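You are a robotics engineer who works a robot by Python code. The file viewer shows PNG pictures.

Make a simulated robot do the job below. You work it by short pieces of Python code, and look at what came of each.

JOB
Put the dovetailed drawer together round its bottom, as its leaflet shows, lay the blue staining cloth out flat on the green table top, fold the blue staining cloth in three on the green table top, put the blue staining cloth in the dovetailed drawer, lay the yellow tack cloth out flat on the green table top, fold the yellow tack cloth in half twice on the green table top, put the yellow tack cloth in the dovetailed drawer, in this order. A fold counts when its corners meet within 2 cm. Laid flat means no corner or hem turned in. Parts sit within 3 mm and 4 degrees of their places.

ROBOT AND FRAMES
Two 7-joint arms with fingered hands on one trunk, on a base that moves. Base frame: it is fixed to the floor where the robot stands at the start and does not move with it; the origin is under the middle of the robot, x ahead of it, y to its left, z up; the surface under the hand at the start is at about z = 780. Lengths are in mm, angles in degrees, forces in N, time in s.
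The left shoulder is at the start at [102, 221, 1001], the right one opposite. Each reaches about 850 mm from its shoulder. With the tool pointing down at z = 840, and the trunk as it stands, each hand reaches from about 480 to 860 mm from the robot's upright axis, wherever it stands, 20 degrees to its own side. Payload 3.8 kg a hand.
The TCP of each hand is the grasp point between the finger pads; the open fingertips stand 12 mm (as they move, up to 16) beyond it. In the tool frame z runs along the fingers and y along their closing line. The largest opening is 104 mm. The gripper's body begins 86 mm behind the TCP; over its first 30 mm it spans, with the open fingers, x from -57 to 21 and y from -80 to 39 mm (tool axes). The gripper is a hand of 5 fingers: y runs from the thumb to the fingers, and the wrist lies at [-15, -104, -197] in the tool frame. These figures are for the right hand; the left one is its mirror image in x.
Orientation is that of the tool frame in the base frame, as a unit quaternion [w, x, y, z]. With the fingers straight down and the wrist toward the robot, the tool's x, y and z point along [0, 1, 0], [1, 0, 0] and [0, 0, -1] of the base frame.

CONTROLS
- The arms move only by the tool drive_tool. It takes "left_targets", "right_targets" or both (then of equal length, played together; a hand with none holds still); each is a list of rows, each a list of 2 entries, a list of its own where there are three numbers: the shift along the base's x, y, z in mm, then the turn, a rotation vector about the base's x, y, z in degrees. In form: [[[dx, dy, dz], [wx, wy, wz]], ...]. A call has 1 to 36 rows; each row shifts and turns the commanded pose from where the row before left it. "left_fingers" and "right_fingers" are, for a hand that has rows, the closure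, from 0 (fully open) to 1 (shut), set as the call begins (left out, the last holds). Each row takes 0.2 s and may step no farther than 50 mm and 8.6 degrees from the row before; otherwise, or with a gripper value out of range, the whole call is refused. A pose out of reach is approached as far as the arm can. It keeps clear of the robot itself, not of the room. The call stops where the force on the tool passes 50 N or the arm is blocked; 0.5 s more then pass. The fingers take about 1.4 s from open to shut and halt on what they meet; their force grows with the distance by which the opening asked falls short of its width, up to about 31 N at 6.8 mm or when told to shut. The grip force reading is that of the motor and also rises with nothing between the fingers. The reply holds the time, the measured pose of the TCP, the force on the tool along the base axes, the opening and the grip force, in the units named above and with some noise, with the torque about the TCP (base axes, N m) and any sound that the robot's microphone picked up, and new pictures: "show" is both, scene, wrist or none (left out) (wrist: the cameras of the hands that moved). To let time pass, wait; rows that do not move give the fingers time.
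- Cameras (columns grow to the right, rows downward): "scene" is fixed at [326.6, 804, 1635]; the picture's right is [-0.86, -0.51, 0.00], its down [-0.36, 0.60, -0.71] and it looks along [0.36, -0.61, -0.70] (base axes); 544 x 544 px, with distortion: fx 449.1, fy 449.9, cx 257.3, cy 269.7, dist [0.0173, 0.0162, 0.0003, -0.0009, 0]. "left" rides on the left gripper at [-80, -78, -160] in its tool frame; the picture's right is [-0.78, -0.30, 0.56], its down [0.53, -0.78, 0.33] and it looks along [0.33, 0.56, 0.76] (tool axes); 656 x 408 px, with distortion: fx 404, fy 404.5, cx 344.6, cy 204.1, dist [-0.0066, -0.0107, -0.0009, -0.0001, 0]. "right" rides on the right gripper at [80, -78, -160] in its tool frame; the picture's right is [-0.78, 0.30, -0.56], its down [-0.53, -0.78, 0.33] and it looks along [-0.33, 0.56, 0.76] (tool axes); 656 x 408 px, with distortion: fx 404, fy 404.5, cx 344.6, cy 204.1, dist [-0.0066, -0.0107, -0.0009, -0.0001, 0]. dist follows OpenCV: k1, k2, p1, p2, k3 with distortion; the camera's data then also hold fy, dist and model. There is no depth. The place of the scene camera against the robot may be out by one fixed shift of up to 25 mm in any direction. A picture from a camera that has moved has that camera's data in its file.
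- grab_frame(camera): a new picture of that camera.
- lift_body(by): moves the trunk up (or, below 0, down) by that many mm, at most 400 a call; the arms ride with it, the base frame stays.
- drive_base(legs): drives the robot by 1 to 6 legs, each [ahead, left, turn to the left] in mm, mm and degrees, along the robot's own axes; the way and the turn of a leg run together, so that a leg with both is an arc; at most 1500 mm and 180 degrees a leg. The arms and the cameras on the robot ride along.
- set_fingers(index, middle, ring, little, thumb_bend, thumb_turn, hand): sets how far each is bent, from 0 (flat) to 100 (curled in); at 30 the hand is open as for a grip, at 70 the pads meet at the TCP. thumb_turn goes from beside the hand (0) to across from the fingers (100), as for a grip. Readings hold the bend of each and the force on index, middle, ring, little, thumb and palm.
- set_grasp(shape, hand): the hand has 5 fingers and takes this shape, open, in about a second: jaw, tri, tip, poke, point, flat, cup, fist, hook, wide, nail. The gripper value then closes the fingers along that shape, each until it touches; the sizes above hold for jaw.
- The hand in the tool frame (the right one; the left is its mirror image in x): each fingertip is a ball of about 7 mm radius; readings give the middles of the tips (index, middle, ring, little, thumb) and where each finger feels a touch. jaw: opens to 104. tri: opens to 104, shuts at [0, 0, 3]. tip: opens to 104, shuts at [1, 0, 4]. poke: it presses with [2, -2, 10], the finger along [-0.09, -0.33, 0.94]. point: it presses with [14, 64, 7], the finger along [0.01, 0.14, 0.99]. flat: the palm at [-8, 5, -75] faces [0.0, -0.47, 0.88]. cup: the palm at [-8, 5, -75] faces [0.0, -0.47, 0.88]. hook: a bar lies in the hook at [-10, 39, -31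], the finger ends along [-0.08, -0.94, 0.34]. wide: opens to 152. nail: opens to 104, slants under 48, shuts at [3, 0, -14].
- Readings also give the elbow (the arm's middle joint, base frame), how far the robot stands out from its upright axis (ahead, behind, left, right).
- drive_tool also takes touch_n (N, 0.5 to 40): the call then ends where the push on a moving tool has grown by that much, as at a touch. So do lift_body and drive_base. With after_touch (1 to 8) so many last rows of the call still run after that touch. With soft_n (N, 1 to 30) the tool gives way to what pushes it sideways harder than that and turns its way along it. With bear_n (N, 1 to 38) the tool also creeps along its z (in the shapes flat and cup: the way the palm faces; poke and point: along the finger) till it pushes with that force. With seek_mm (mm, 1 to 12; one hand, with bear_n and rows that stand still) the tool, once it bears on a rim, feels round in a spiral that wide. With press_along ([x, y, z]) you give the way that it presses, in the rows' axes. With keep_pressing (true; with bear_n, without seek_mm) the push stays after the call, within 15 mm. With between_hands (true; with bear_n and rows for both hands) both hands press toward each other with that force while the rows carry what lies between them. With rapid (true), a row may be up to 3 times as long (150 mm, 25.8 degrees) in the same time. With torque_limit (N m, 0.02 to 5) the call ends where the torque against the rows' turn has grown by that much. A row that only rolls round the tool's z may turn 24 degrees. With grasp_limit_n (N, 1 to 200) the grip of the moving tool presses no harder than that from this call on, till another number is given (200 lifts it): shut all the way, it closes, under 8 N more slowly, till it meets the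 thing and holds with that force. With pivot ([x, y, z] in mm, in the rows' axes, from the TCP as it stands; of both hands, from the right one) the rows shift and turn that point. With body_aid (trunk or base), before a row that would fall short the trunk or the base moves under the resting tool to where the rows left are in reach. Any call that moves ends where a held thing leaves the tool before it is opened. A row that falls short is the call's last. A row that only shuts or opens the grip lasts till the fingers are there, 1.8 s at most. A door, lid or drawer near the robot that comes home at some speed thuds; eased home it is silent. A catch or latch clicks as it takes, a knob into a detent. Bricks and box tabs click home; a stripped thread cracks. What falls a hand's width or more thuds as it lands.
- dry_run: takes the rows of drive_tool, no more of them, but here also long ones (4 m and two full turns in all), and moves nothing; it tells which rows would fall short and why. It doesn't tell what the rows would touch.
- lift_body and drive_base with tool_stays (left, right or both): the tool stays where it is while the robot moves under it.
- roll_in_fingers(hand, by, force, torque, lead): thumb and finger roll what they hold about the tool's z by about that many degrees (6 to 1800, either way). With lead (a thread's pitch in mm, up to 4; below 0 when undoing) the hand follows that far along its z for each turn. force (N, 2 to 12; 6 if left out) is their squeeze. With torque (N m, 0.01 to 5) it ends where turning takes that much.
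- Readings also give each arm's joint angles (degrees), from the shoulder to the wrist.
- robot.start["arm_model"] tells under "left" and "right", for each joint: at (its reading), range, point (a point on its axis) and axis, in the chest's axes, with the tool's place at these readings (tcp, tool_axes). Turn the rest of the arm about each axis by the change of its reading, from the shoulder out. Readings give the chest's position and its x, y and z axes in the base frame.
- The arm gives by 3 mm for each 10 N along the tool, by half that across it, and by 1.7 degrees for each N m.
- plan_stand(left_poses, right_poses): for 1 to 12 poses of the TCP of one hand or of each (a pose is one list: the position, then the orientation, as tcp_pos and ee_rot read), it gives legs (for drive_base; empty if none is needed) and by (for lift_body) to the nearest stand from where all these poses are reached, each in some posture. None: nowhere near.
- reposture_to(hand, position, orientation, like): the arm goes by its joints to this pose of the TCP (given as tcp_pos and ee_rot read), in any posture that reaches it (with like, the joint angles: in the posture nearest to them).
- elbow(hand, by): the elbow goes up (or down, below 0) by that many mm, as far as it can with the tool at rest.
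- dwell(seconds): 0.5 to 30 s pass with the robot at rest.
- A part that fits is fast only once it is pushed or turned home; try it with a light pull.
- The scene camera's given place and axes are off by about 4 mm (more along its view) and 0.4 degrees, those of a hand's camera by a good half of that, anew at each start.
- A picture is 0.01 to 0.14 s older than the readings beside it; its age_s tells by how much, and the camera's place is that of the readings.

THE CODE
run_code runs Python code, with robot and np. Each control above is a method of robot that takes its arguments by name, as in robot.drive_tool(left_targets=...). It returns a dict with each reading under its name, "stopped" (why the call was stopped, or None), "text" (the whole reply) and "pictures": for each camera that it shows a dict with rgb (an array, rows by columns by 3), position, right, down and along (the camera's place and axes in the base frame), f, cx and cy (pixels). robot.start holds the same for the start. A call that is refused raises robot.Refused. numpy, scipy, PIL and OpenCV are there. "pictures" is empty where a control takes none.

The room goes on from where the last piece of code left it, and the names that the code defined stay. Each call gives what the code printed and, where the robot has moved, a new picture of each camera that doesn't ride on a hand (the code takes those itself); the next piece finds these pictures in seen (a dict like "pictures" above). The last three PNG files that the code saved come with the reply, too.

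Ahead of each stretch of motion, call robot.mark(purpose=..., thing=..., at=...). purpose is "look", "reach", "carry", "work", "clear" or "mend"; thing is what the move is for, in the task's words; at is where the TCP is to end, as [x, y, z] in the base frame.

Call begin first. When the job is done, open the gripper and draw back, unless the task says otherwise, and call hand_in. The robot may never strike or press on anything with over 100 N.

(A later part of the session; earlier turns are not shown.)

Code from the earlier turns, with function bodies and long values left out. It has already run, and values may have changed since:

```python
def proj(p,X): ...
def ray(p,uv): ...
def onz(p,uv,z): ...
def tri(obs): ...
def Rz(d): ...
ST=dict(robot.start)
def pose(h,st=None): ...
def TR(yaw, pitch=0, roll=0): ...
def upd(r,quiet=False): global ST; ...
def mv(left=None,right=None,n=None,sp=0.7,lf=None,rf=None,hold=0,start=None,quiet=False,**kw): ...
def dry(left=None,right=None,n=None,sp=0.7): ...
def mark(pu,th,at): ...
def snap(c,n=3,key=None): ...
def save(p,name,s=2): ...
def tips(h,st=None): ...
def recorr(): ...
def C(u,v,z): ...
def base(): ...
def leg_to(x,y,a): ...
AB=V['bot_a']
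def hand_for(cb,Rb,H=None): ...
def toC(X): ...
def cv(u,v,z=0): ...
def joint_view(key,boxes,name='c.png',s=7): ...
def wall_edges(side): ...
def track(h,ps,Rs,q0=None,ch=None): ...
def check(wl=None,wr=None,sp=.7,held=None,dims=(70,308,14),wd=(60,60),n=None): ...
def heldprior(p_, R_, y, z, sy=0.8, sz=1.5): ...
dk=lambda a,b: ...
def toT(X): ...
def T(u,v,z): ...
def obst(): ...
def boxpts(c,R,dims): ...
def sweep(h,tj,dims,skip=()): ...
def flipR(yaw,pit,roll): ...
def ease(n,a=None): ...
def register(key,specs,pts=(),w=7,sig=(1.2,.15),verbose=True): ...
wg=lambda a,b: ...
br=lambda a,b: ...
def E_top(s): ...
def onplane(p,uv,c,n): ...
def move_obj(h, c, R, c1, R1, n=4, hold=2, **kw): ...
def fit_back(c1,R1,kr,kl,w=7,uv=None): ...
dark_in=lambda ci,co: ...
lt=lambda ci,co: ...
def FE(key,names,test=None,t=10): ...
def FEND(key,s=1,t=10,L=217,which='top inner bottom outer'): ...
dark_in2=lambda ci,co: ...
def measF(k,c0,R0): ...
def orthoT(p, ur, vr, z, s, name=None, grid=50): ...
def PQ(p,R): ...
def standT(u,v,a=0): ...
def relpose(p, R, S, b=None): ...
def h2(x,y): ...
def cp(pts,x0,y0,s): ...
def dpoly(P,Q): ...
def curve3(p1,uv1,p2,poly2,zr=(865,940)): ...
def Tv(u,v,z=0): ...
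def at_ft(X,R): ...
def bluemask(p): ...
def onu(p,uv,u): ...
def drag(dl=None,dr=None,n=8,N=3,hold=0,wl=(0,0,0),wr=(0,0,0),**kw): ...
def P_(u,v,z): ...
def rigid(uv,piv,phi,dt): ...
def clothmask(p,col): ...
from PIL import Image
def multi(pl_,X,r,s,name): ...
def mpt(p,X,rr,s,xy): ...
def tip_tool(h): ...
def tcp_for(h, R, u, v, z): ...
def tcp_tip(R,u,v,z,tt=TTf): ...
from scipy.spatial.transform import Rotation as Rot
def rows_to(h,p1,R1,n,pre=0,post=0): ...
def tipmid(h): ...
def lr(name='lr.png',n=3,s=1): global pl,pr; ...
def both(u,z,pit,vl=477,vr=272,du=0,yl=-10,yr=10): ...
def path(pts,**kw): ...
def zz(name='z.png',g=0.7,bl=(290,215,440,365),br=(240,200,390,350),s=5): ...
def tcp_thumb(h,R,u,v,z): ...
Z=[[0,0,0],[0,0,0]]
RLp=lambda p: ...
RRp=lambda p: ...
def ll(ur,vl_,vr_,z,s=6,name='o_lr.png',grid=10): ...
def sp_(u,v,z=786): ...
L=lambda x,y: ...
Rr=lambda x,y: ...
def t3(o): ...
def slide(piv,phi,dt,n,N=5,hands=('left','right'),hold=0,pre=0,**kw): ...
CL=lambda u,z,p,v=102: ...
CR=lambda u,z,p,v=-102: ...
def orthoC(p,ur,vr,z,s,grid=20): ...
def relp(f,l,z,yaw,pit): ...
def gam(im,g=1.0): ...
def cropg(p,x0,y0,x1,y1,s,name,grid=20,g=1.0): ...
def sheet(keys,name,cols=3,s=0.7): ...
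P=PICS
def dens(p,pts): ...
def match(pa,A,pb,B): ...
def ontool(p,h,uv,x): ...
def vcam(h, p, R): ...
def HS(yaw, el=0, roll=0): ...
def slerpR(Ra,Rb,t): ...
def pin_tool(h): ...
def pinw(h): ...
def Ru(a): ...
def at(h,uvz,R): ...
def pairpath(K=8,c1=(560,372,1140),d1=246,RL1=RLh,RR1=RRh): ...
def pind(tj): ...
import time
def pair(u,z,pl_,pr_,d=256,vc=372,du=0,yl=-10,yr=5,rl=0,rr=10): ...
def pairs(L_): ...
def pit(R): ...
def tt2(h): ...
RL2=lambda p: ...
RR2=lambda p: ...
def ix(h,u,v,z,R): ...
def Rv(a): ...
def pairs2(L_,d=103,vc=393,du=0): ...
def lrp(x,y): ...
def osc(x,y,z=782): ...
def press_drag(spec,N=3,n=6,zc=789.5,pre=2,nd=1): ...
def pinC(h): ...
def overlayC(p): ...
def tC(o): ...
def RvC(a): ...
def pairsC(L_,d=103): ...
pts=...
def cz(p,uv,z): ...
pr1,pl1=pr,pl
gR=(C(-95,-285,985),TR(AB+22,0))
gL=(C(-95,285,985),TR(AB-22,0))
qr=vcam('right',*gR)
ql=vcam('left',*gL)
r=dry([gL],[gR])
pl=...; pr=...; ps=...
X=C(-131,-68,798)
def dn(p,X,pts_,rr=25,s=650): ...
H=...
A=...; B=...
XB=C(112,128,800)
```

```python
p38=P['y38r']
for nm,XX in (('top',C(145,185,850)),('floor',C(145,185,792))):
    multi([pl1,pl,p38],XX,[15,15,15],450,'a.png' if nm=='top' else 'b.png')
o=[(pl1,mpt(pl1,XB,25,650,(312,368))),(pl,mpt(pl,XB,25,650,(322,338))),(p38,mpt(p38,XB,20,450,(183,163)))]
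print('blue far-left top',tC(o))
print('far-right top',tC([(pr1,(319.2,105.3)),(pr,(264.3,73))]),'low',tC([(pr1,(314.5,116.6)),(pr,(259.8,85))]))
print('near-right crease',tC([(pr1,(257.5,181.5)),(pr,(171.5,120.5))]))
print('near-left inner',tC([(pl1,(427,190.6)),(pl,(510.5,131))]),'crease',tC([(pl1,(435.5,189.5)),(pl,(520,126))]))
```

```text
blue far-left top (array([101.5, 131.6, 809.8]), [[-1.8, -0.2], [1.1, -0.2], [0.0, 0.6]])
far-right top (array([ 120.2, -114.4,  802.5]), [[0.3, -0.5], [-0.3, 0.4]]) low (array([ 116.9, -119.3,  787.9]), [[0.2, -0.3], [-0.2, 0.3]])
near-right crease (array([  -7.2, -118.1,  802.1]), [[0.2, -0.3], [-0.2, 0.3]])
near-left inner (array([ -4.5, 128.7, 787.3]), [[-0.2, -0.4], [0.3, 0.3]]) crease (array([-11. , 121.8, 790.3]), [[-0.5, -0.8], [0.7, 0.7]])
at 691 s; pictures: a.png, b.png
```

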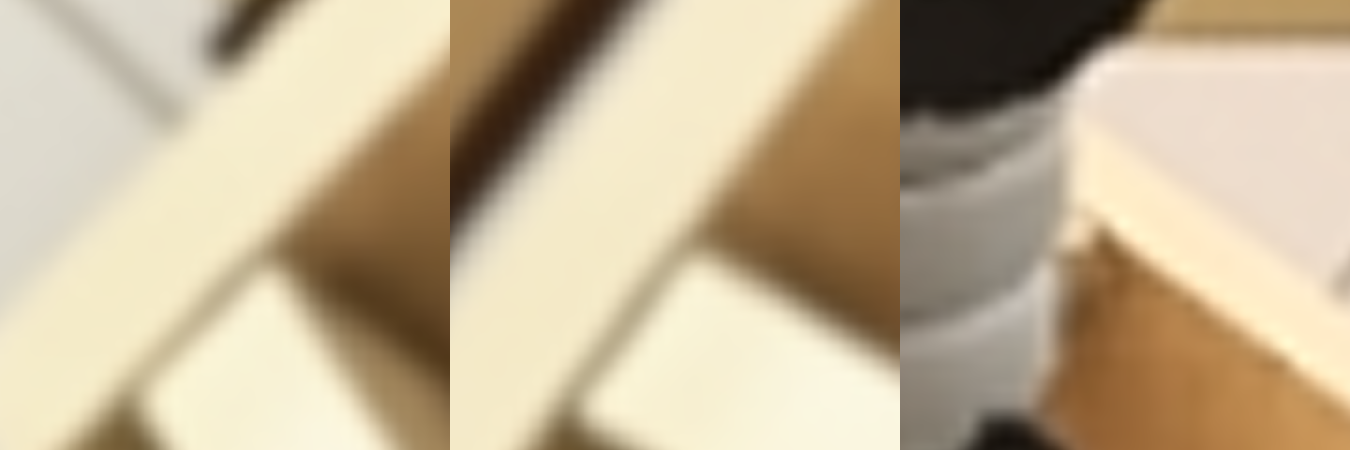

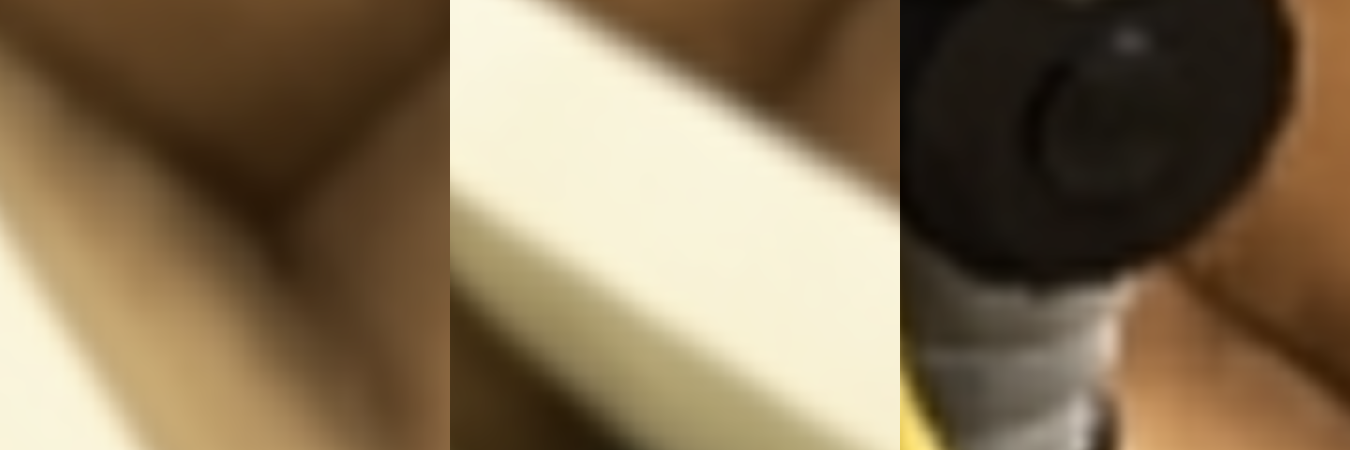

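```python
cropg(P['y25r'],320,110,480,260,6,'a.png',10,0.6); cropg(P['y41r'],300,130,460,280,6,'b.png',10,0.6)
print(P['y25r']['st']['right_fingertips'],P['y41r']['st']['right_fingertips'])
print(toC(np.r_[base()[:2],0]))
print(robot.plan_stand(right_poses=[list(C(65,116,806))+list(np.roll(Rot.from_matrix(TR(AB+3,-6)).as_quat(),1))])['text'])
```

```text
[[6.6, 57.9, 2.8], [-11.0, 59.3, 4.3], [-28.2, 58.7, -0.2], [-42.4, 56.5, -19.4], [1.7, -56.0, 0.7]] [[5.4, 24.8, 4.1], [-10.6, 26.0, 4.3], [-27.7, 27.3, 0.4], [-42.8, 28.9, -11.8], [-0.2, -26.6, 2.9]]
[[-783.65762095   -5.41962923    0.        ]]
legs: [[225.0, 150.0, 0.0]]
by: 0.0
at 693 s; pictures: scene, a.png, b.png
```

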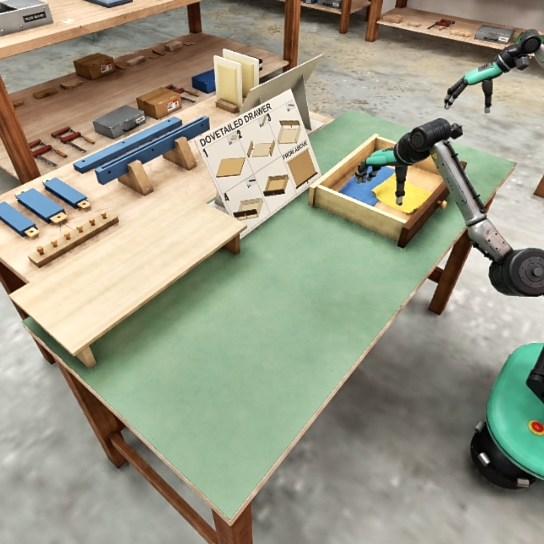

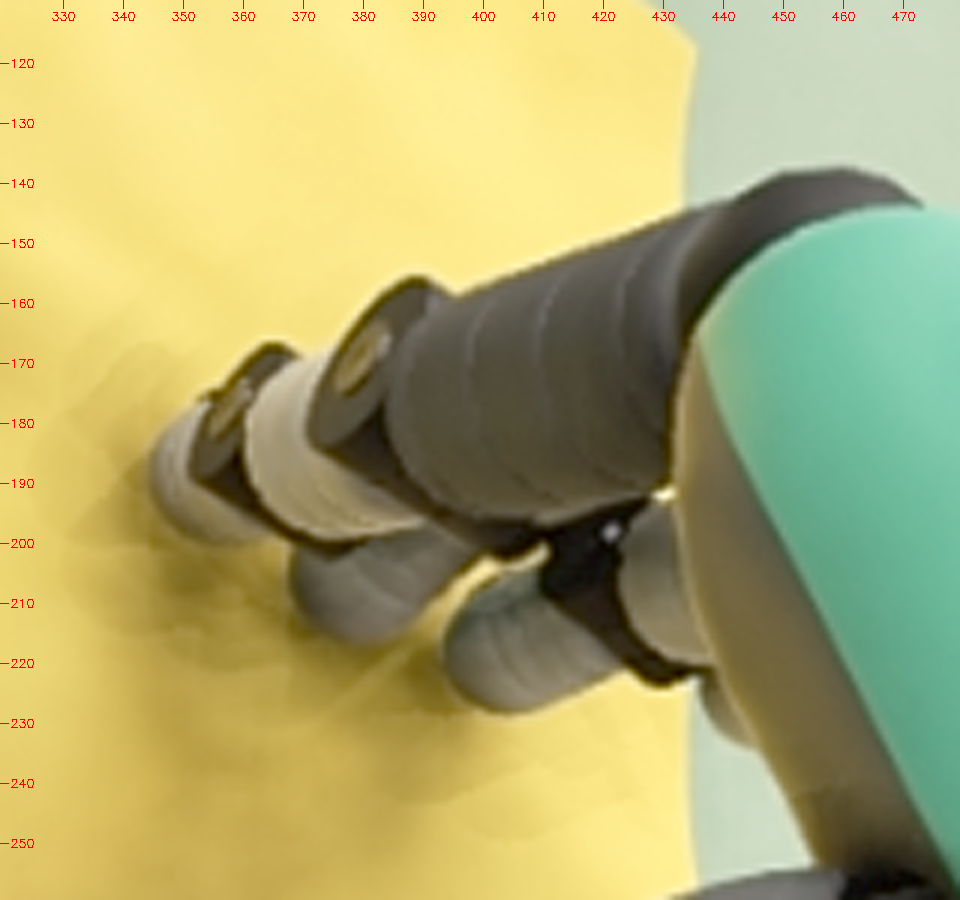

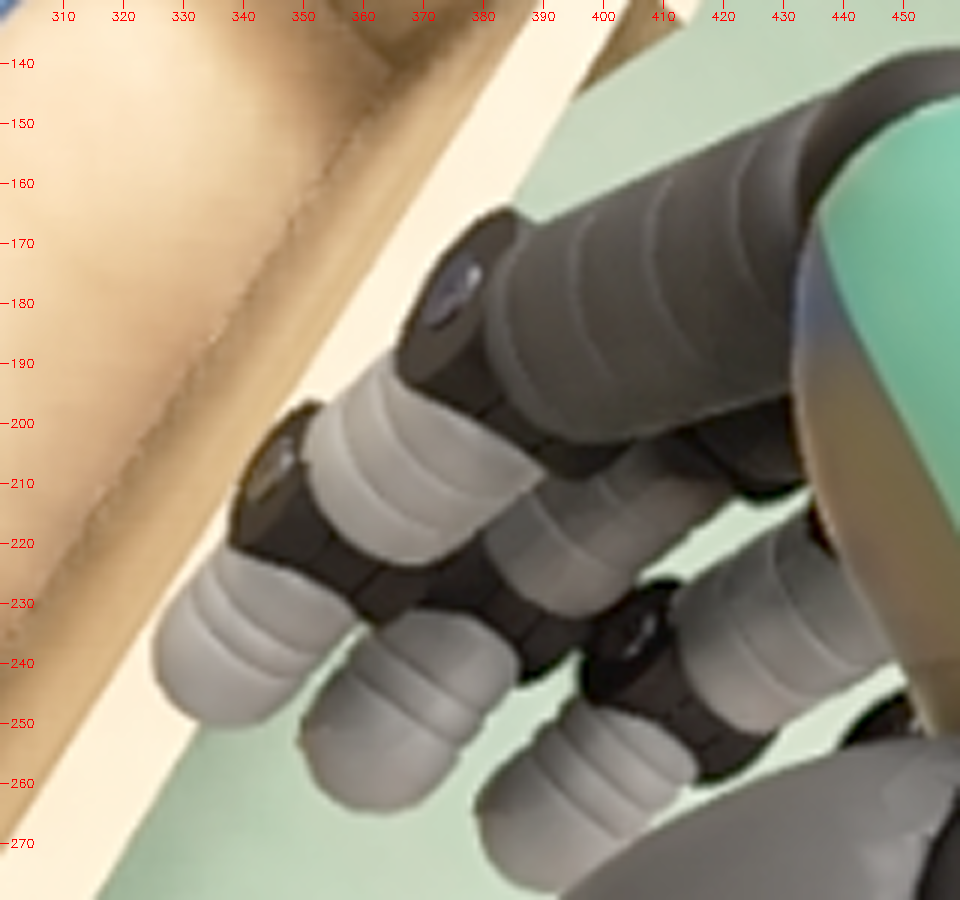

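```python
Rs=TR(AB+2,-7)
def ixC(u,v,z,R=Rs): return C(u,v,z)-R@np.array(ST['right_fingertips'])[0]
mark('mend','blue staining cloth',ixC(99,122,819))
tg=C(-612,150,0); upd(robot.drive_base(legs=[leg_to(tg[0],tg[1],AB)]),True)
print(toC(np.r_[base()[:2],0]),toC(pose('right')[0]),toC(pose('left')[0]),ST['stopped'])
wr=[(ixC(100,30,935),slerpR(pose('right')[1],Rs,.6)),(ixC(99,110,885),Rs),(ixC(98,122,842),Rs)]
r=dry(None,wr); tj=check(None,wr,wd=(104,104))
print(np.round([np.ravel(toC(b+Rb@[-11,74,-25])) for b,Rb in zip(*tj['right'])]).astype(int).tolist())
```

```text
[[-613.83235464  146.60385225    0.        ]] [[  80.98958169 -130.17681325  988.2       ]] [[ 76.82219892 440.30154998 987.3       ]] None
11 rows; every row is in reach
right fingertips at the last pose, as now bent (base frame): [[719.0, -344.0, 841.0], [719.0, -361.0, 839.0], [718.0, -378.0, 842.0], [716.0, -393.0, 862.0], [603.0, -338.0, 857.0]]
right rows 11 maxerr 0 min margin 19 elbow clear 170 end q [ 93.  18. -61.  82.  47. -92.  49.] [ 353. -564.  951.]
hand-hand [480, 468, 442, 405, 370, 336, 304, 269, 240, 230, 234, 239]
[[154, -112, 1013], [150, -103, 1012], [143, -82, 1007], [135, -53, 998], [128, -25, 987], [123, 2, 975], [119, 28, 962], [118, 57, 946], [119, 83, 926], [119, 98, 902], [118, 105, 879], [118, 106, 867]]
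at 696 s; pictures: scene
```

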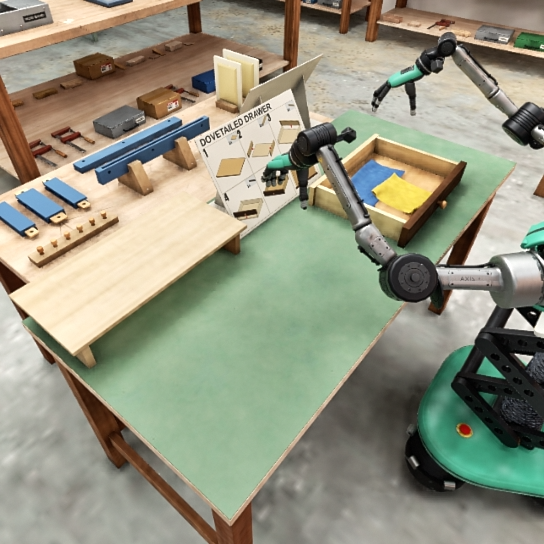

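```python
pr2=snap('right',5,'y43r'); pl2=snap('left',5,'y43l')
mv(None,wr)
pr=snap('right',8,'y44r'); pl=snap('left',5,'y44l')
print(toC(tips('right')).round(1)); save(pr,'a.png',2)
print(proj(pr,C(105,130,805)))
multi([pr,pl],C(105,130,803),[45,30],650,'b.png')
```

```text
t 703.3 stopped: None base [16.1, -223.8, -7.9] []
  r [ 660.3 -344.   850.6] z [-0.122  0.01  -0.992] y [ 0.987 -0.1   -0.123] F [0.9, -0.7, -0.3] M [0.01, -0.02, 0.01] w 95.1 g 0.1 ff [0.1, 0.0, 0.1, 0.0, 0.0, 0.1] q [93, 18, -61, 82, 48, -92, 49]
[[ 97.5 123.1 841.5]
 [101.3 106.8 839.3]
 [101.1  90.2 842.1]
 [100.6  74.5 862.3]
 [-18.7 114.8 857.5]]
[[322.05753005 186.19787675]]
at 707 s; pictures: scene, a.png, b.png
```

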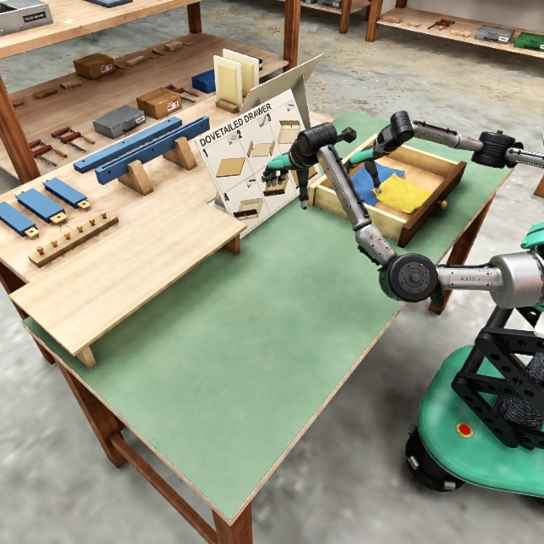

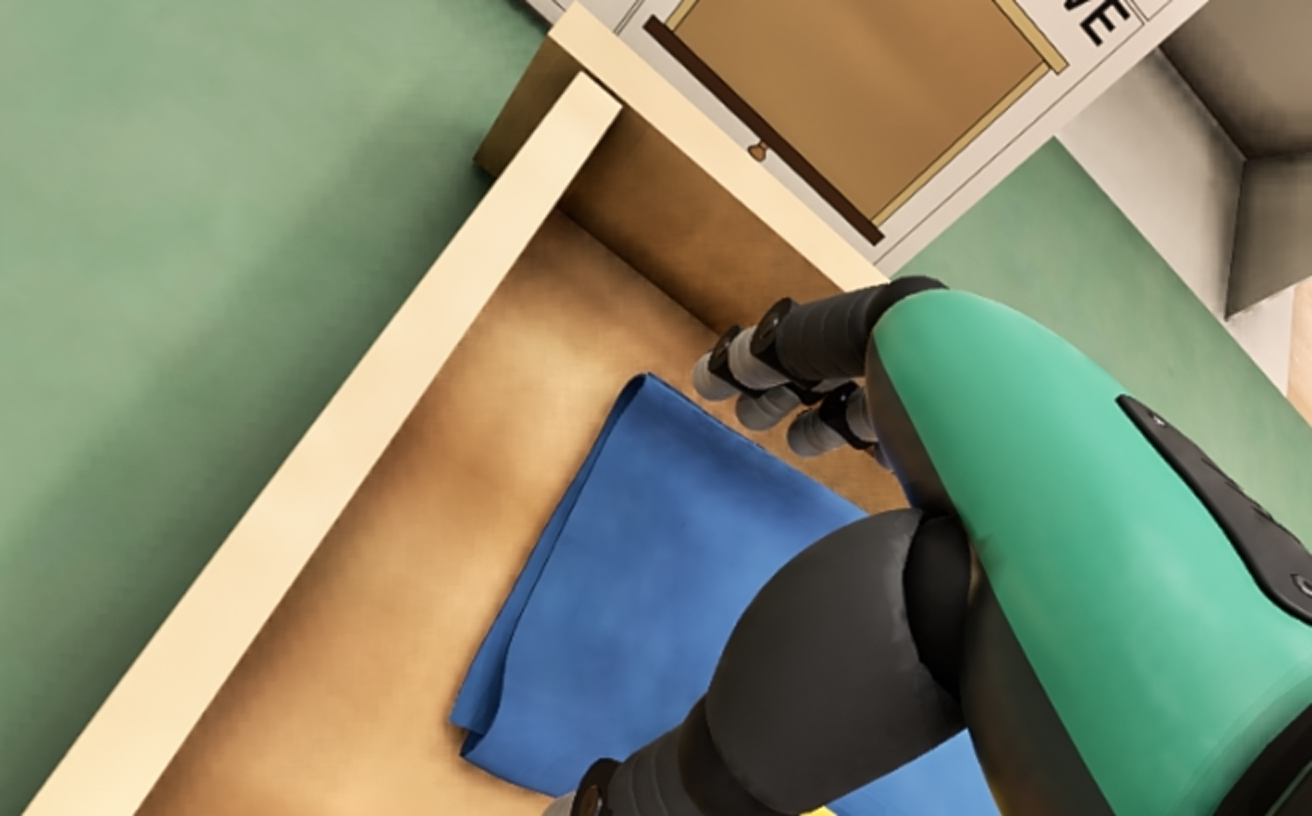

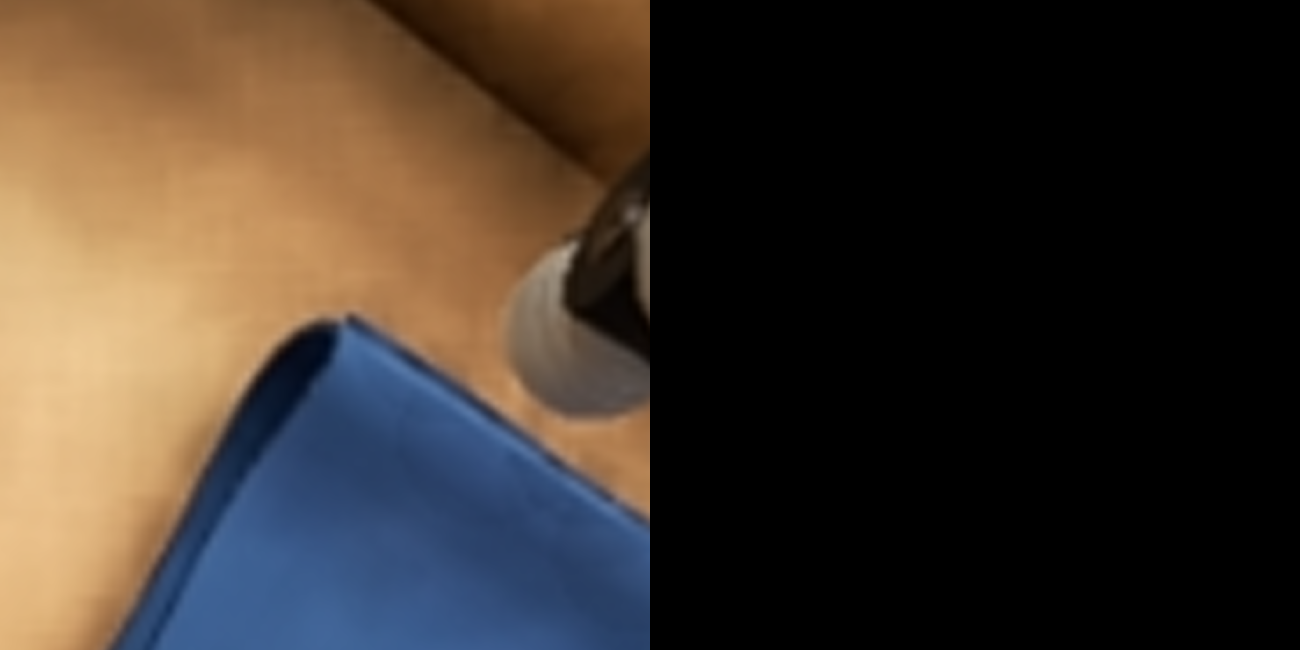

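```python
XB=C(105,130,803)
multi([pr],XB,[14],840,'a.png')
def onv(p,uv,v):
    d=ray(p,uv)[0]; n=Rz(AB)@[0,1,0]; X=p['position']+d*((C(0,v,0)-p['position'])@n)/(d@n); return np.ravel(toC(X)).round(1)
c=mpt(pr,XB,45,650,(350,314)); print('corner',cz(pr,c,793),cz(pr,c,795))
for q in [(300,398),(325,360),(339,335),(335,322),(320,319),(290,335),(255,375),(215,450)]:
    uv=mpt(pr,XB,45,650,q); print(q,onv(pr,uv,130),onv(pr,uv,132))
print('inner corner',cz(pr,(225,360.5),795),'near crease',onv(pr,(230,378),122),onv(pr,(236,368),122),onv(pr,(253,328),122))
print('floor corner',cz(pr,(279,105),792), 'top corner',cz(pr,(311,53),850))
print(tC([(pr,mpt(pr,XB,45,650,(338,328))),(p38,mpt(p38,C(112,128,800),20,450,(183,163))),(P['y41l'],mpt(P['y41l'],C(112,128,800),25,650,(312,368)))]))
print(np.ravel(toC(pr['position'])))
```

```text
corner [113.2 125.4 793. ] [112. 126. 795.]
(300, 398) [ 95.6 130.  806.8] [ 92.1 132.  813.5]
(325, 360) [ 99.4 130.  808. ] [ 95.7 132.  814.6]
(339, 335) [102.1 130.  808.2] [ 98.3 132.  814.8]
(335, 322) [104.6 130.  805.3] [100.7 132.  812. ]
(320, 319) [106.5 130.  800.7] [102.6 132.  807.6]
(290, 335) [106.7 130.  794.7] [102.8 132.  801.7]
(255, 375) [103.3 130.  790.9] [ 99.5 132.  798. ]
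(215, 450) [ 94.6 130.  791.2] [ 91.1 132.  798.4]
inner corner [ -8.3 128.5 795. ] near crease [-14.5 122.  796.1] [ -9.1 122.  797.2] [ 13.1 122.  790.8]
floor corner [142.6 178.8 792. ] top corner [141.5 184.3 850. ]
(array([100.3, 131. , 810.8]), [[-0.4, 1.2], [0.1, 0.6], [-1.3, -0.4]])
[ -17.8265053   193.91623084 1019.67093677]
at 707 s; pictures: a.png
```

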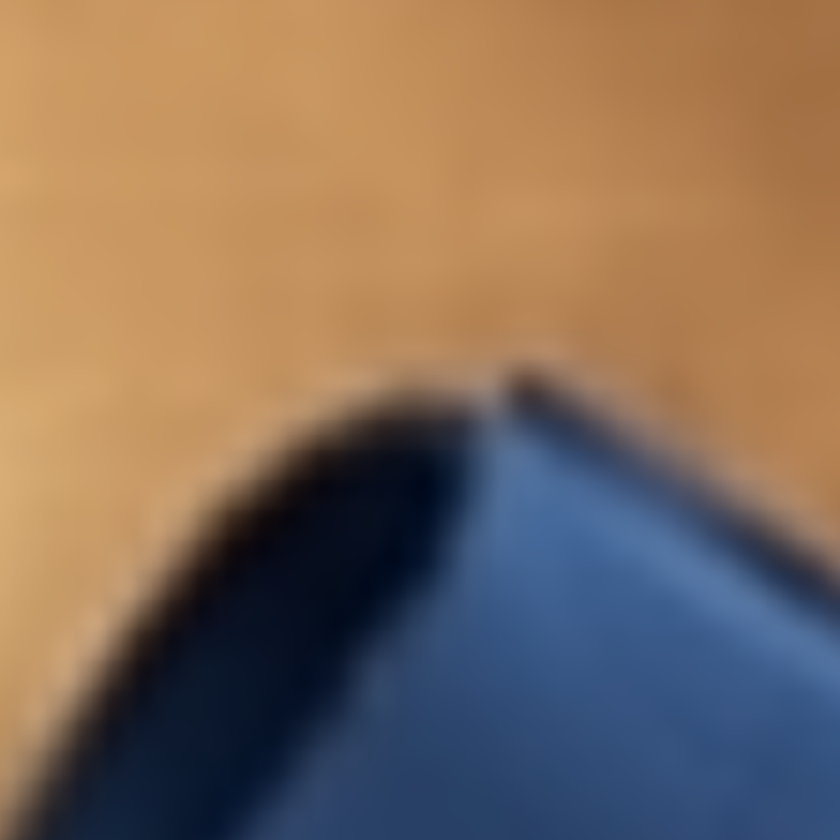

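```python
ft=np.array(ST['right_fingertips'])
for ro in (-6,6):
    R=TR(AB-2,-7,ro); print(ro,((ft@R.T)@Rz(AB)-((ft@R.T)@Rz(AB))[0]).round(1).tolist())
ro=6 if ((ft@TR(AB-2,-7,6).T)[1,2]-(ft@TR(AB-2,-7,6).T)[0,2])>-1 else -6
Rs=TR(AB-2,-7,ro); print(ro)
mark('mend','blue staining cloth',ixC(111,122,803,Rs))
mv(None,[(ixC(96,122.5,821,Rs),Rs)],n=3)
print(toC(tips('right')).round(1))
pr=snap('right',4,'y45r'); multi([pr],XB,[45],650,'a.png')
```

```text
-6 [[0.0, 0.0, 0.0], [2.8, -16.6, -0.5], [1.7, -32.8, 3.9], [0.2, -46.3, 25.6], [-116.4, 0.2, 16.3]]
6 [[0.0, 0.0, 0.0], [2.4, -16.2, -3.9], [0.8, -33.0, -2.9], [-1.2, -50.6, 15.5], [-116.6, -0.2, 15.5]]
-6
t 707.9 stopped: None base [16.1, -223.8, -7.9] []
  r [ 660.  -340.8  831. ] z [-0.136 -0.084 -0.987] y [ 0.978 -0.168 -0.12 ] F [-0.3, -0.4, 0.8] M [0.02, 0.02, 0.0] w 95.1 g 0.1 ff [0.0, 0.0, 0.0, 0.0, 0.1, 0.0] q [94, 15, -65, 80, 43, -95, 52]
[[ 97.1 122.  821.5]
 [100.  105.4 821. ]
 [ 98.9  89.2 825.5]
 [ 97.4  75.8 847.2]
 [-19.3 121.9 837.6]]
at 709 s; pictures: scene, a.png
```

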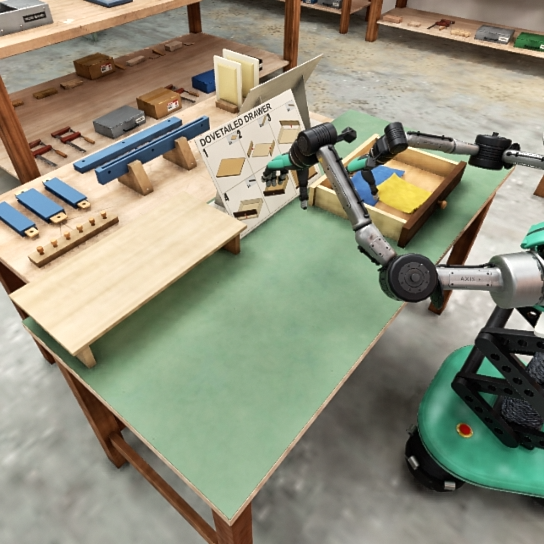

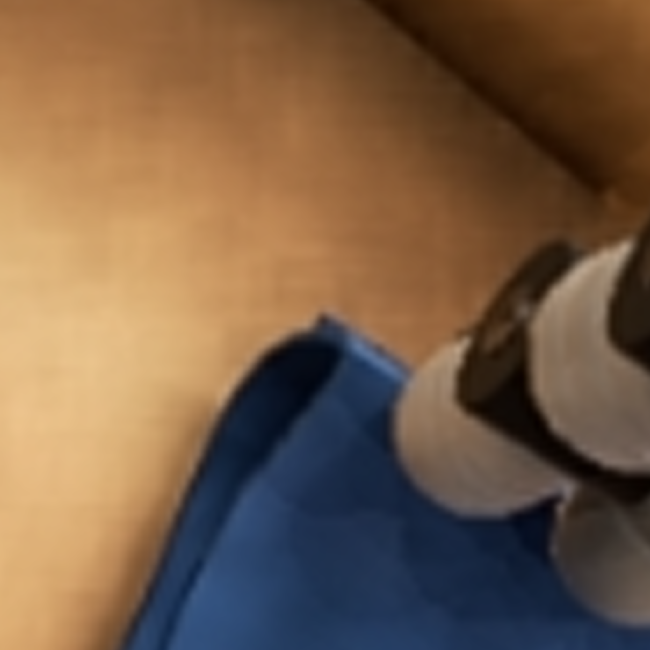

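```python
arc=np.array([(97,821.5),(96.5,818),(97,815.5),(100,813.5),(104,811),(107.5,808.5),(110,806),(111,804)])
rows=[[(Rz(AB)@[d[0],0,d[1]]).tolist(),[0,0,0]] for d in np.diff(arc,axis=0)]
upd(robot.drive_tool(right_targets=rows),True); print(toC(tips('right')).round(1)[:2],ST['right_force'])
upd(robot.drive_tool(right_targets=[Z]*4,bear_n=3,press_along=[0,0,-1])); print(toC(tips('right')).round(1))
pr=snap('right',5,'y46r'); multi([pr],XB,[45],650,'b.png'); save(pr,'a.png',2)
```

```text
[[112.8 124.8 803.8]
 [114.5 107.3 803.7]] [-0.3, -0.1, -0.8]
t 714.0 stopped: None base [16.1, -223.8, -7.9] []
  l [741.6 -26.5 985.7] z [ 0.001  0.003 -1.   ] y [ 0.87  -0.492 -0.001] F [-1.1, 0.2, -0.4] M [0.0, 0.02, -0.01] w 95.8 g 0.1 ff [0.0, 0.0, 0.0, 0.0, 0.1, 0.1] q [99, 42, -41, 70, 67, -90, -4]
  r [ 675.3 -342.5  810.6] z [-0.13  -0.084 -0.988] y [ 0.979 -0.166 -0.115] F [-0.5, 0.4, 4.3] M [-0.07, -0.22, 0.02] w 94.5 g 0.0 ff [0.1, 0.0, 0.0, 0.0, 0.1, 0.0] q [93, 14, -66, 75, 42, -91, 51]
[[113.7 123.5 801. ]
 [113.3 106.3 803. ]
 [114.3  89.7 805.4]
 [112.8  76.3 827.1]
 [ -4.  122.2 816.9]]
at 715 s; pictures: scene, b.png, a.png
```

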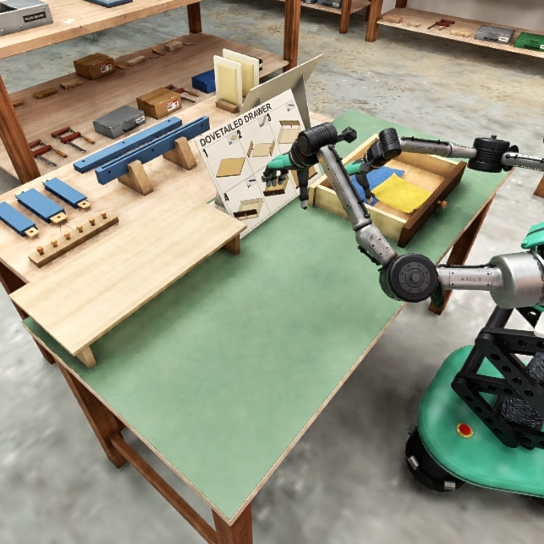

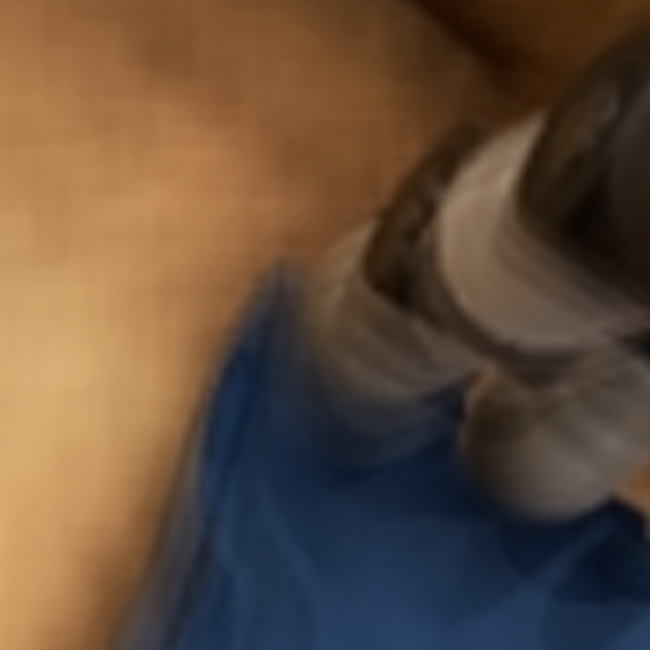

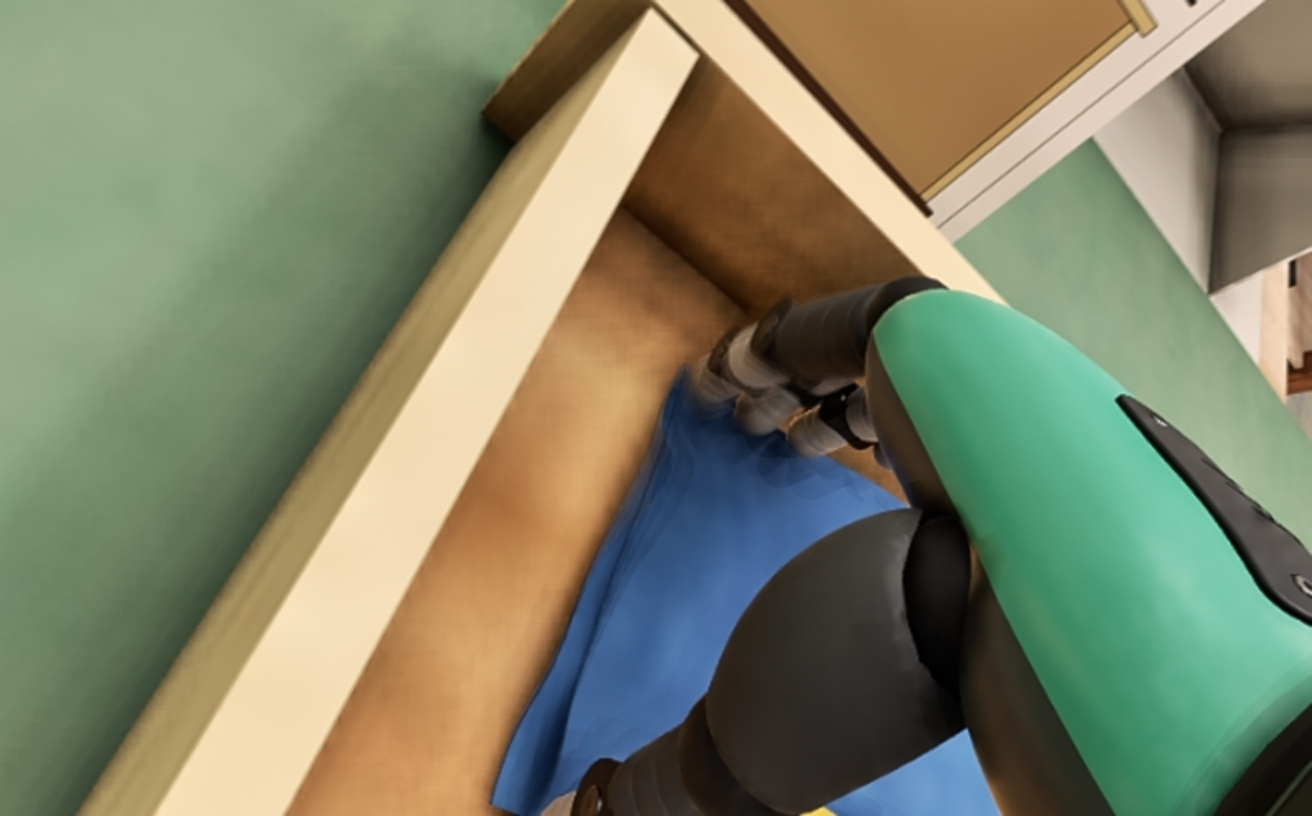

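```python
a=snap('right',1); pr=snap('right',1,'y47r'); print(np.abs(a['rgb'].astype(float)-pr['rgb'])[160:240,310:400].mean())
multi([a,pr],XB,[45,45],650,'b.png'); save(pr,'a.png',2)
```

```text
7.101342592592593
at 718 s; pictures: b.png, a.png
```

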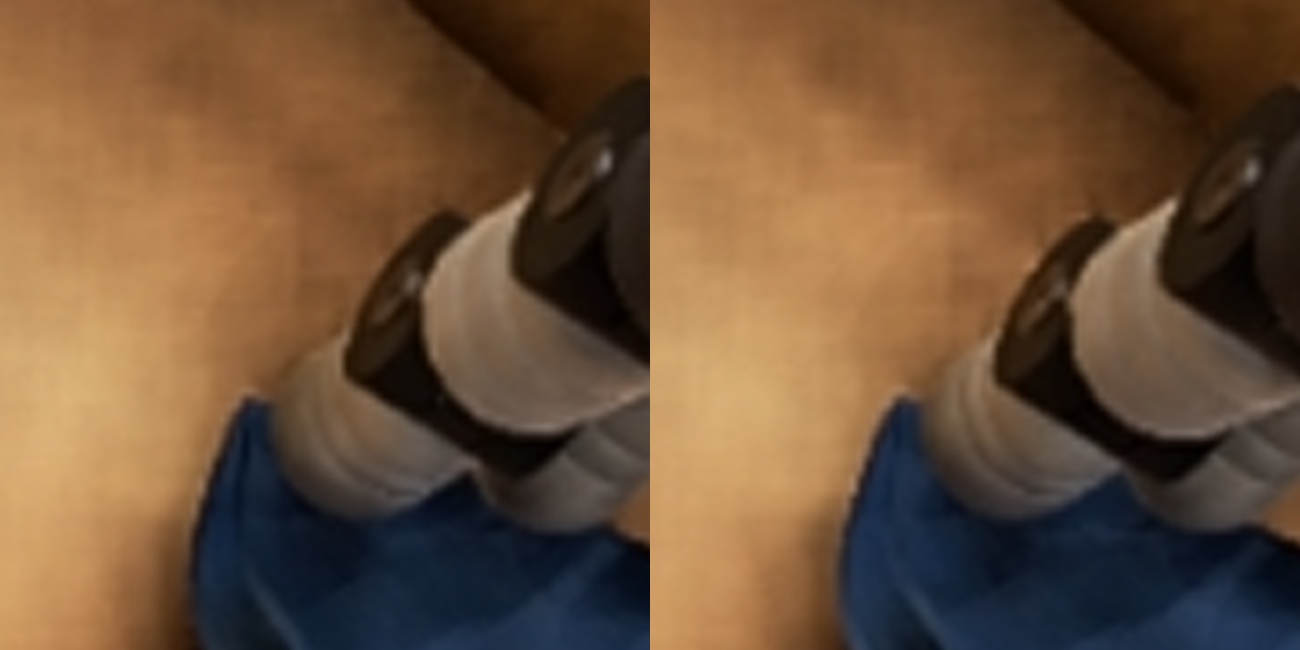

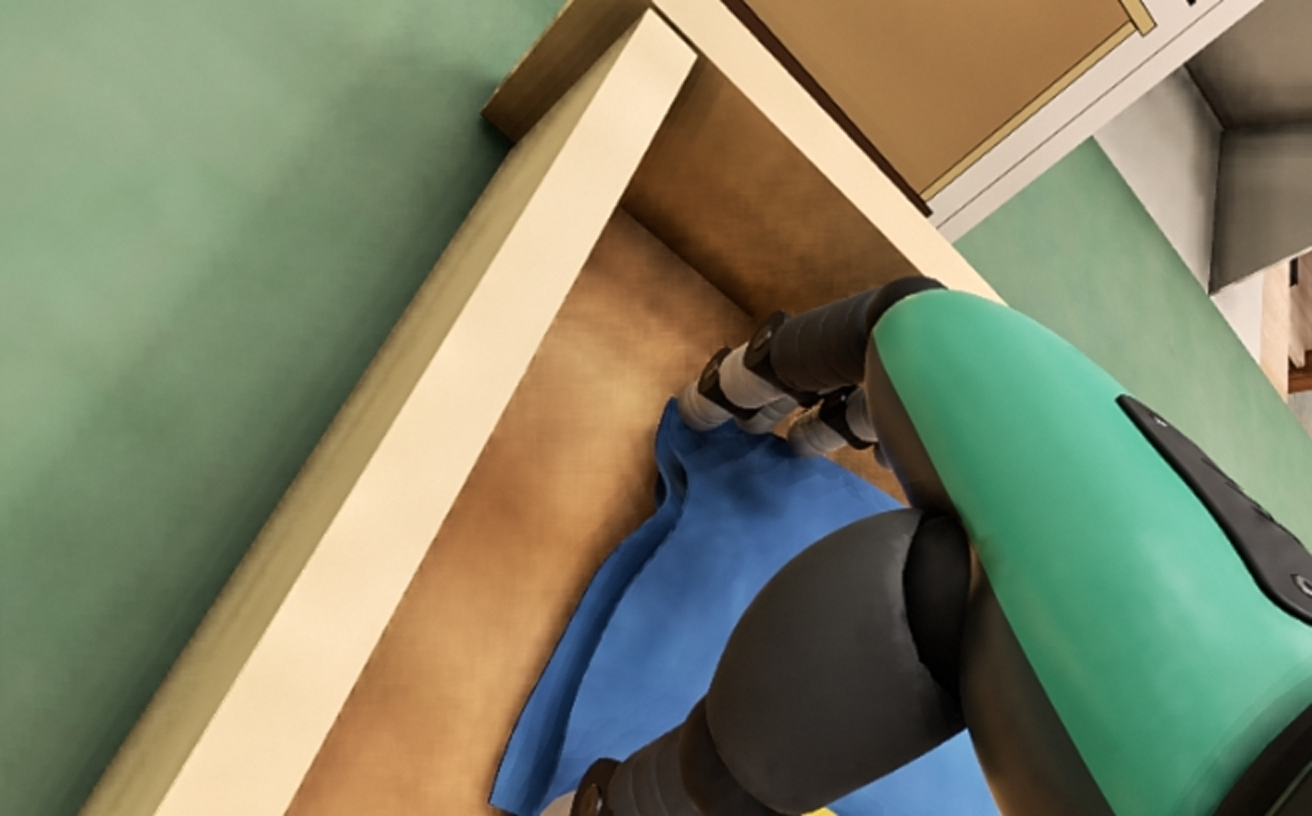

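```python
upd(robot.dwell(seconds=0.5)); print(ST['right_bend'],ST['right_fingertips'],toC(tips('right')).round(1).tolist(),ST['right_mean force'],ST['right_shape'])
pr=snap('right',1,'y48r'); cropg(pr,230,150,450,408,4,'a.png',20,0.6)
```

```text
t 720.2 stopped: None base [16.1, -223.8, -7.9] []
  l [741.6 -26.6 985.7] z [ 0.001  0.003 -1.   ] y [ 0.87  -0.492 -0.001] F [-0.2, -0.4, 0.1] M [0.0, 0.03, 0.01] w 95.8 g 0.0 ff [0.1, 0.0, 0.1, 0.1, 0.1, 0.0] q [99, 42, -41, 70, 67, -90, -4]
  r [ 675.2 -342.1  810.9] z [-0.128 -0.08  -0.989] y [ 0.98  -0.166 -0.114] F [0.1, 1.1, 4.1] M [0.01, -0.25, 0.0] w 94.6 g 0.1 ff [0.0, 0.0, 0.0, 0.0, 0.0, 0.0] q [93, 14, -66, 76, 42, -91, 51]
[36.0, 30.0, 30.0, 31.0, 35.0, 97.0] [[6.4, 50.1, 4.6], [-11.2, 59.2, 4.7], [-27.5, 60.1, 1.2], [-43.2, 56.5, -18.7], [1.4, -59.7, 0.4]] [[104.5, 123.8, 800.0], [113.2, 106.0, 800.6], [114.2, 90.1, 805.6], [112.6, 76.6, 827.3], [-4.2, 122.6, 817.1]] [-0.41, 0.34, 3.91] jaw
at 721 s; pictures: scene, a.png
```

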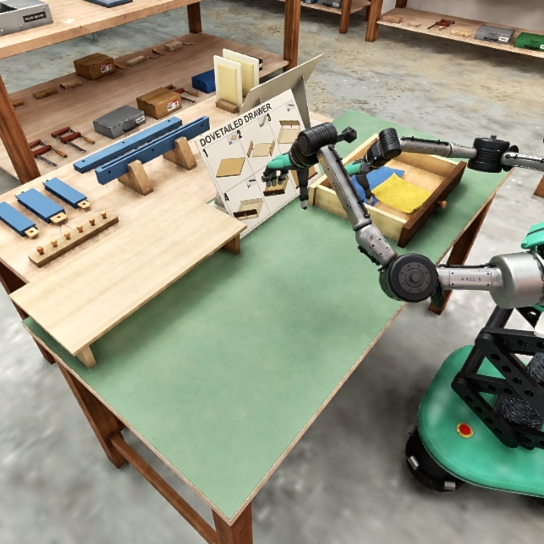

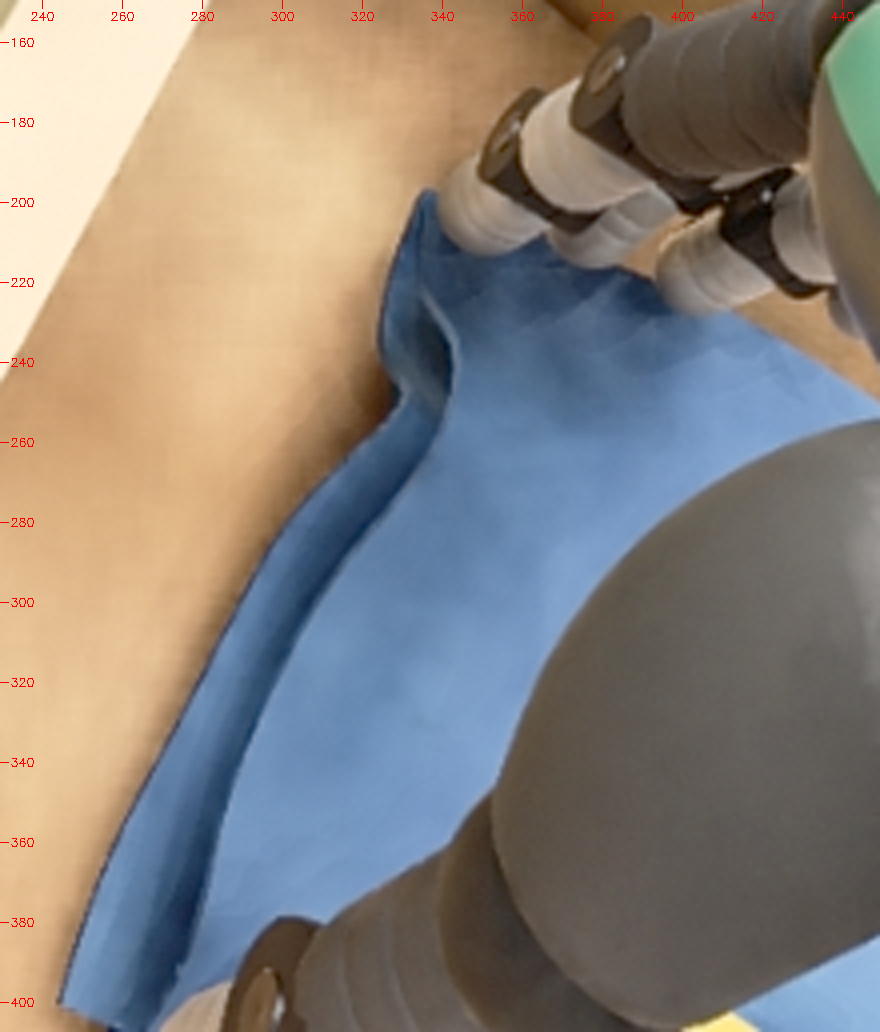

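```python
rows=[[(Rz(AB)@[2,0,0.3]).tolist(),[0,0,0]],[(Rz(AB)@[2,0,0.3]).tolist(),[0,0,0]],[(Rz(AB)@[1,0,0.2]).tolist(),[0,0,0]],Z,Z,Z]
upd(robot.drive_tool(right_targets=rows)); print(ST['right_bend'],toC(tips('right')).round(1).tolist(),ST['right_mean force'])
pr=snap('right',1,'y49r'); cropg(pr,230,150,450,408,4,'a.png',20,0.6)
```

```text
t 723.9 stopped: None base [16.1, -223.8, -7.9] []
  l [741.4 -26.6 985.9] z [ 0.001  0.003 -1.   ] y [ 0.87  -0.492 -0.001] F [-0.4, 0.0, 0.0] M [0.01, 0.01, 0.01] w 95.8 g 0.1 ff [0.1, 0.0, 0.0, 0.1, 0.1, 0.0] q [99, 42, -41, 70, 67, -90, -4]
  r [ 680.6 -342.4  810.6] z [-0.131 -0.08  -0.988] y [ 0.979 -0.165 -0.116] F [-1.2, 0.1, 3.6] M [-0.03, -0.11, -0.01] w 94.4 g 0.1 ff [0.0, 0.1, 0.0, 0.0, 0.0, 0.0] q [93, 13, -66, 74, 42, -91, 50]
[38.0, 30.0, 30.0, 31.0, 35.0, 97.0] [[107.0, 124.0, 799.5], [118.6, 106.5, 800.2], [119.6, 90.6, 805.2], [118.1, 77.1, 826.8], [1.2, 123.0, 817.0]] [-0.74, 0.55, 2.84]
at 724 s; pictures: scene, a.png
```

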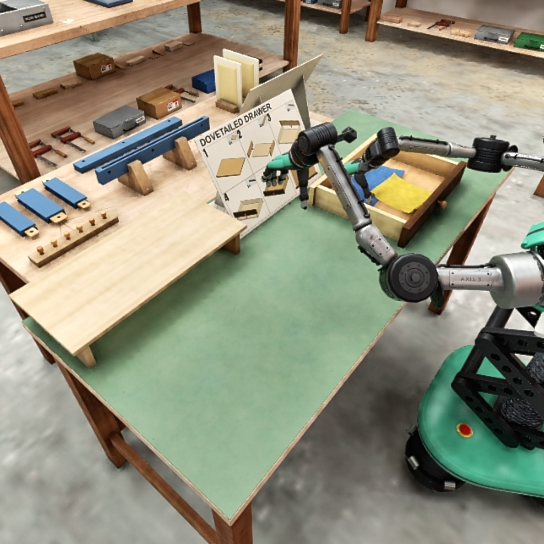

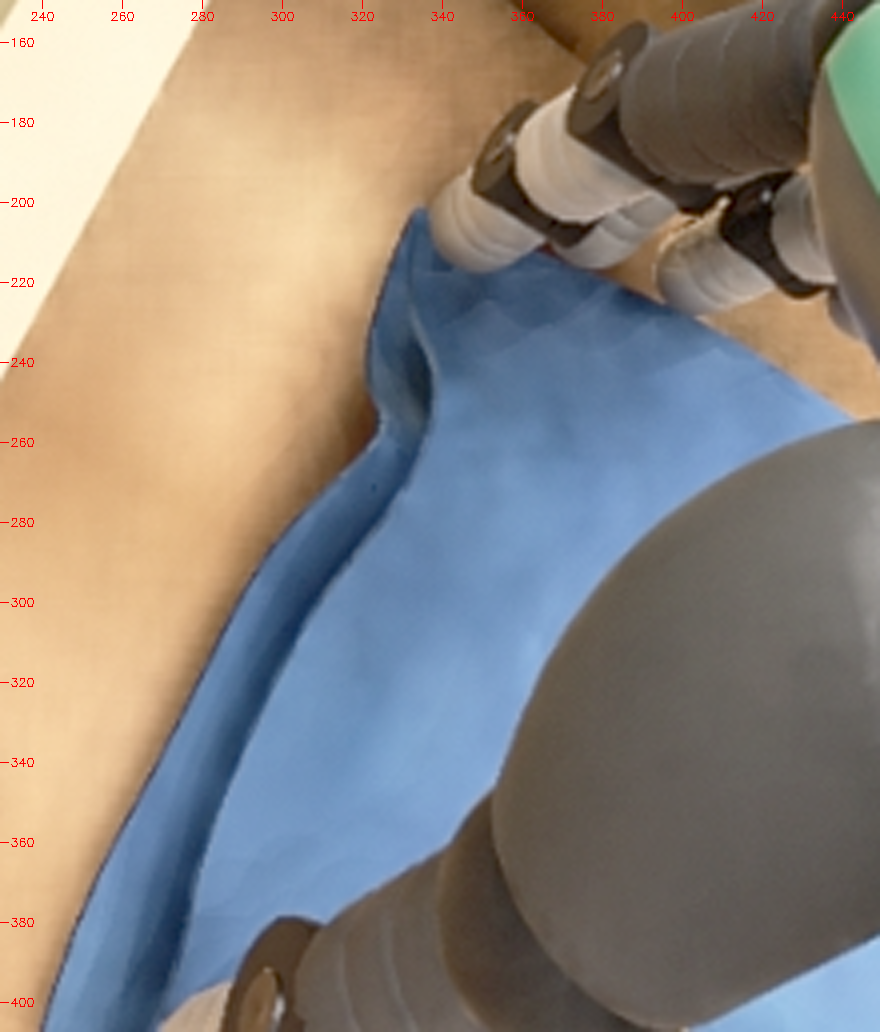

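```python
rows=[[[0,0,dz],[0,0,0]] for dz in (0.7,0.7,0.8,1.5,4,8,8,4)]
r=upd(robot.drive_tool(right_targets=rows)); print(ST['right_bend'],toC(tips('right')).round(1).tolist())
time.sleep(1)
pr=snap('right',3,'y50r'); cropg(pr,200,150,450,408,4,'a.png',20,0.6)
```

```text
t 728.3 stopped: None base [16.1, -223.8, -7.9] []
  l [741.8 -26.7 985.7] z [ 0.001  0.003 -1.   ] y [ 0.87  -0.492 -0.001] F [0.0, 0.1, -0.5] M [0.0, 0.0, -0.02] w 95.8 g 0.0 ff [0.0, 0.0, 0.0, 0.0, 0.0, 0.0] q [99, 42, -41, 70, 67, -90, -4]
  r [ 679.3 -342.1  836.4] z [-0.138 -0.081 -0.987] y [ 0.979 -0.165 -0.123] F [0.0, 0.4, -0.2] M [0.03, -0.06, -0.04] w 97.7 g 0.0 ff [0.1, 0.0, 0.0, 0.0, 0.0, 0.1] q [95, 13, -64, 73, 43, -94, 49]
[30.0, 30.0, 30.0, 31.0, 35.0, 97.0] [[116.7, 122.9, 825.1], [117.2, 106.6, 825.6], [118.2, 90.7, 830.6], [116.9, 77.2, 852.3], [-0.0, 123.1, 843.2]]
at 730 s; pictures: scene, a.png
```

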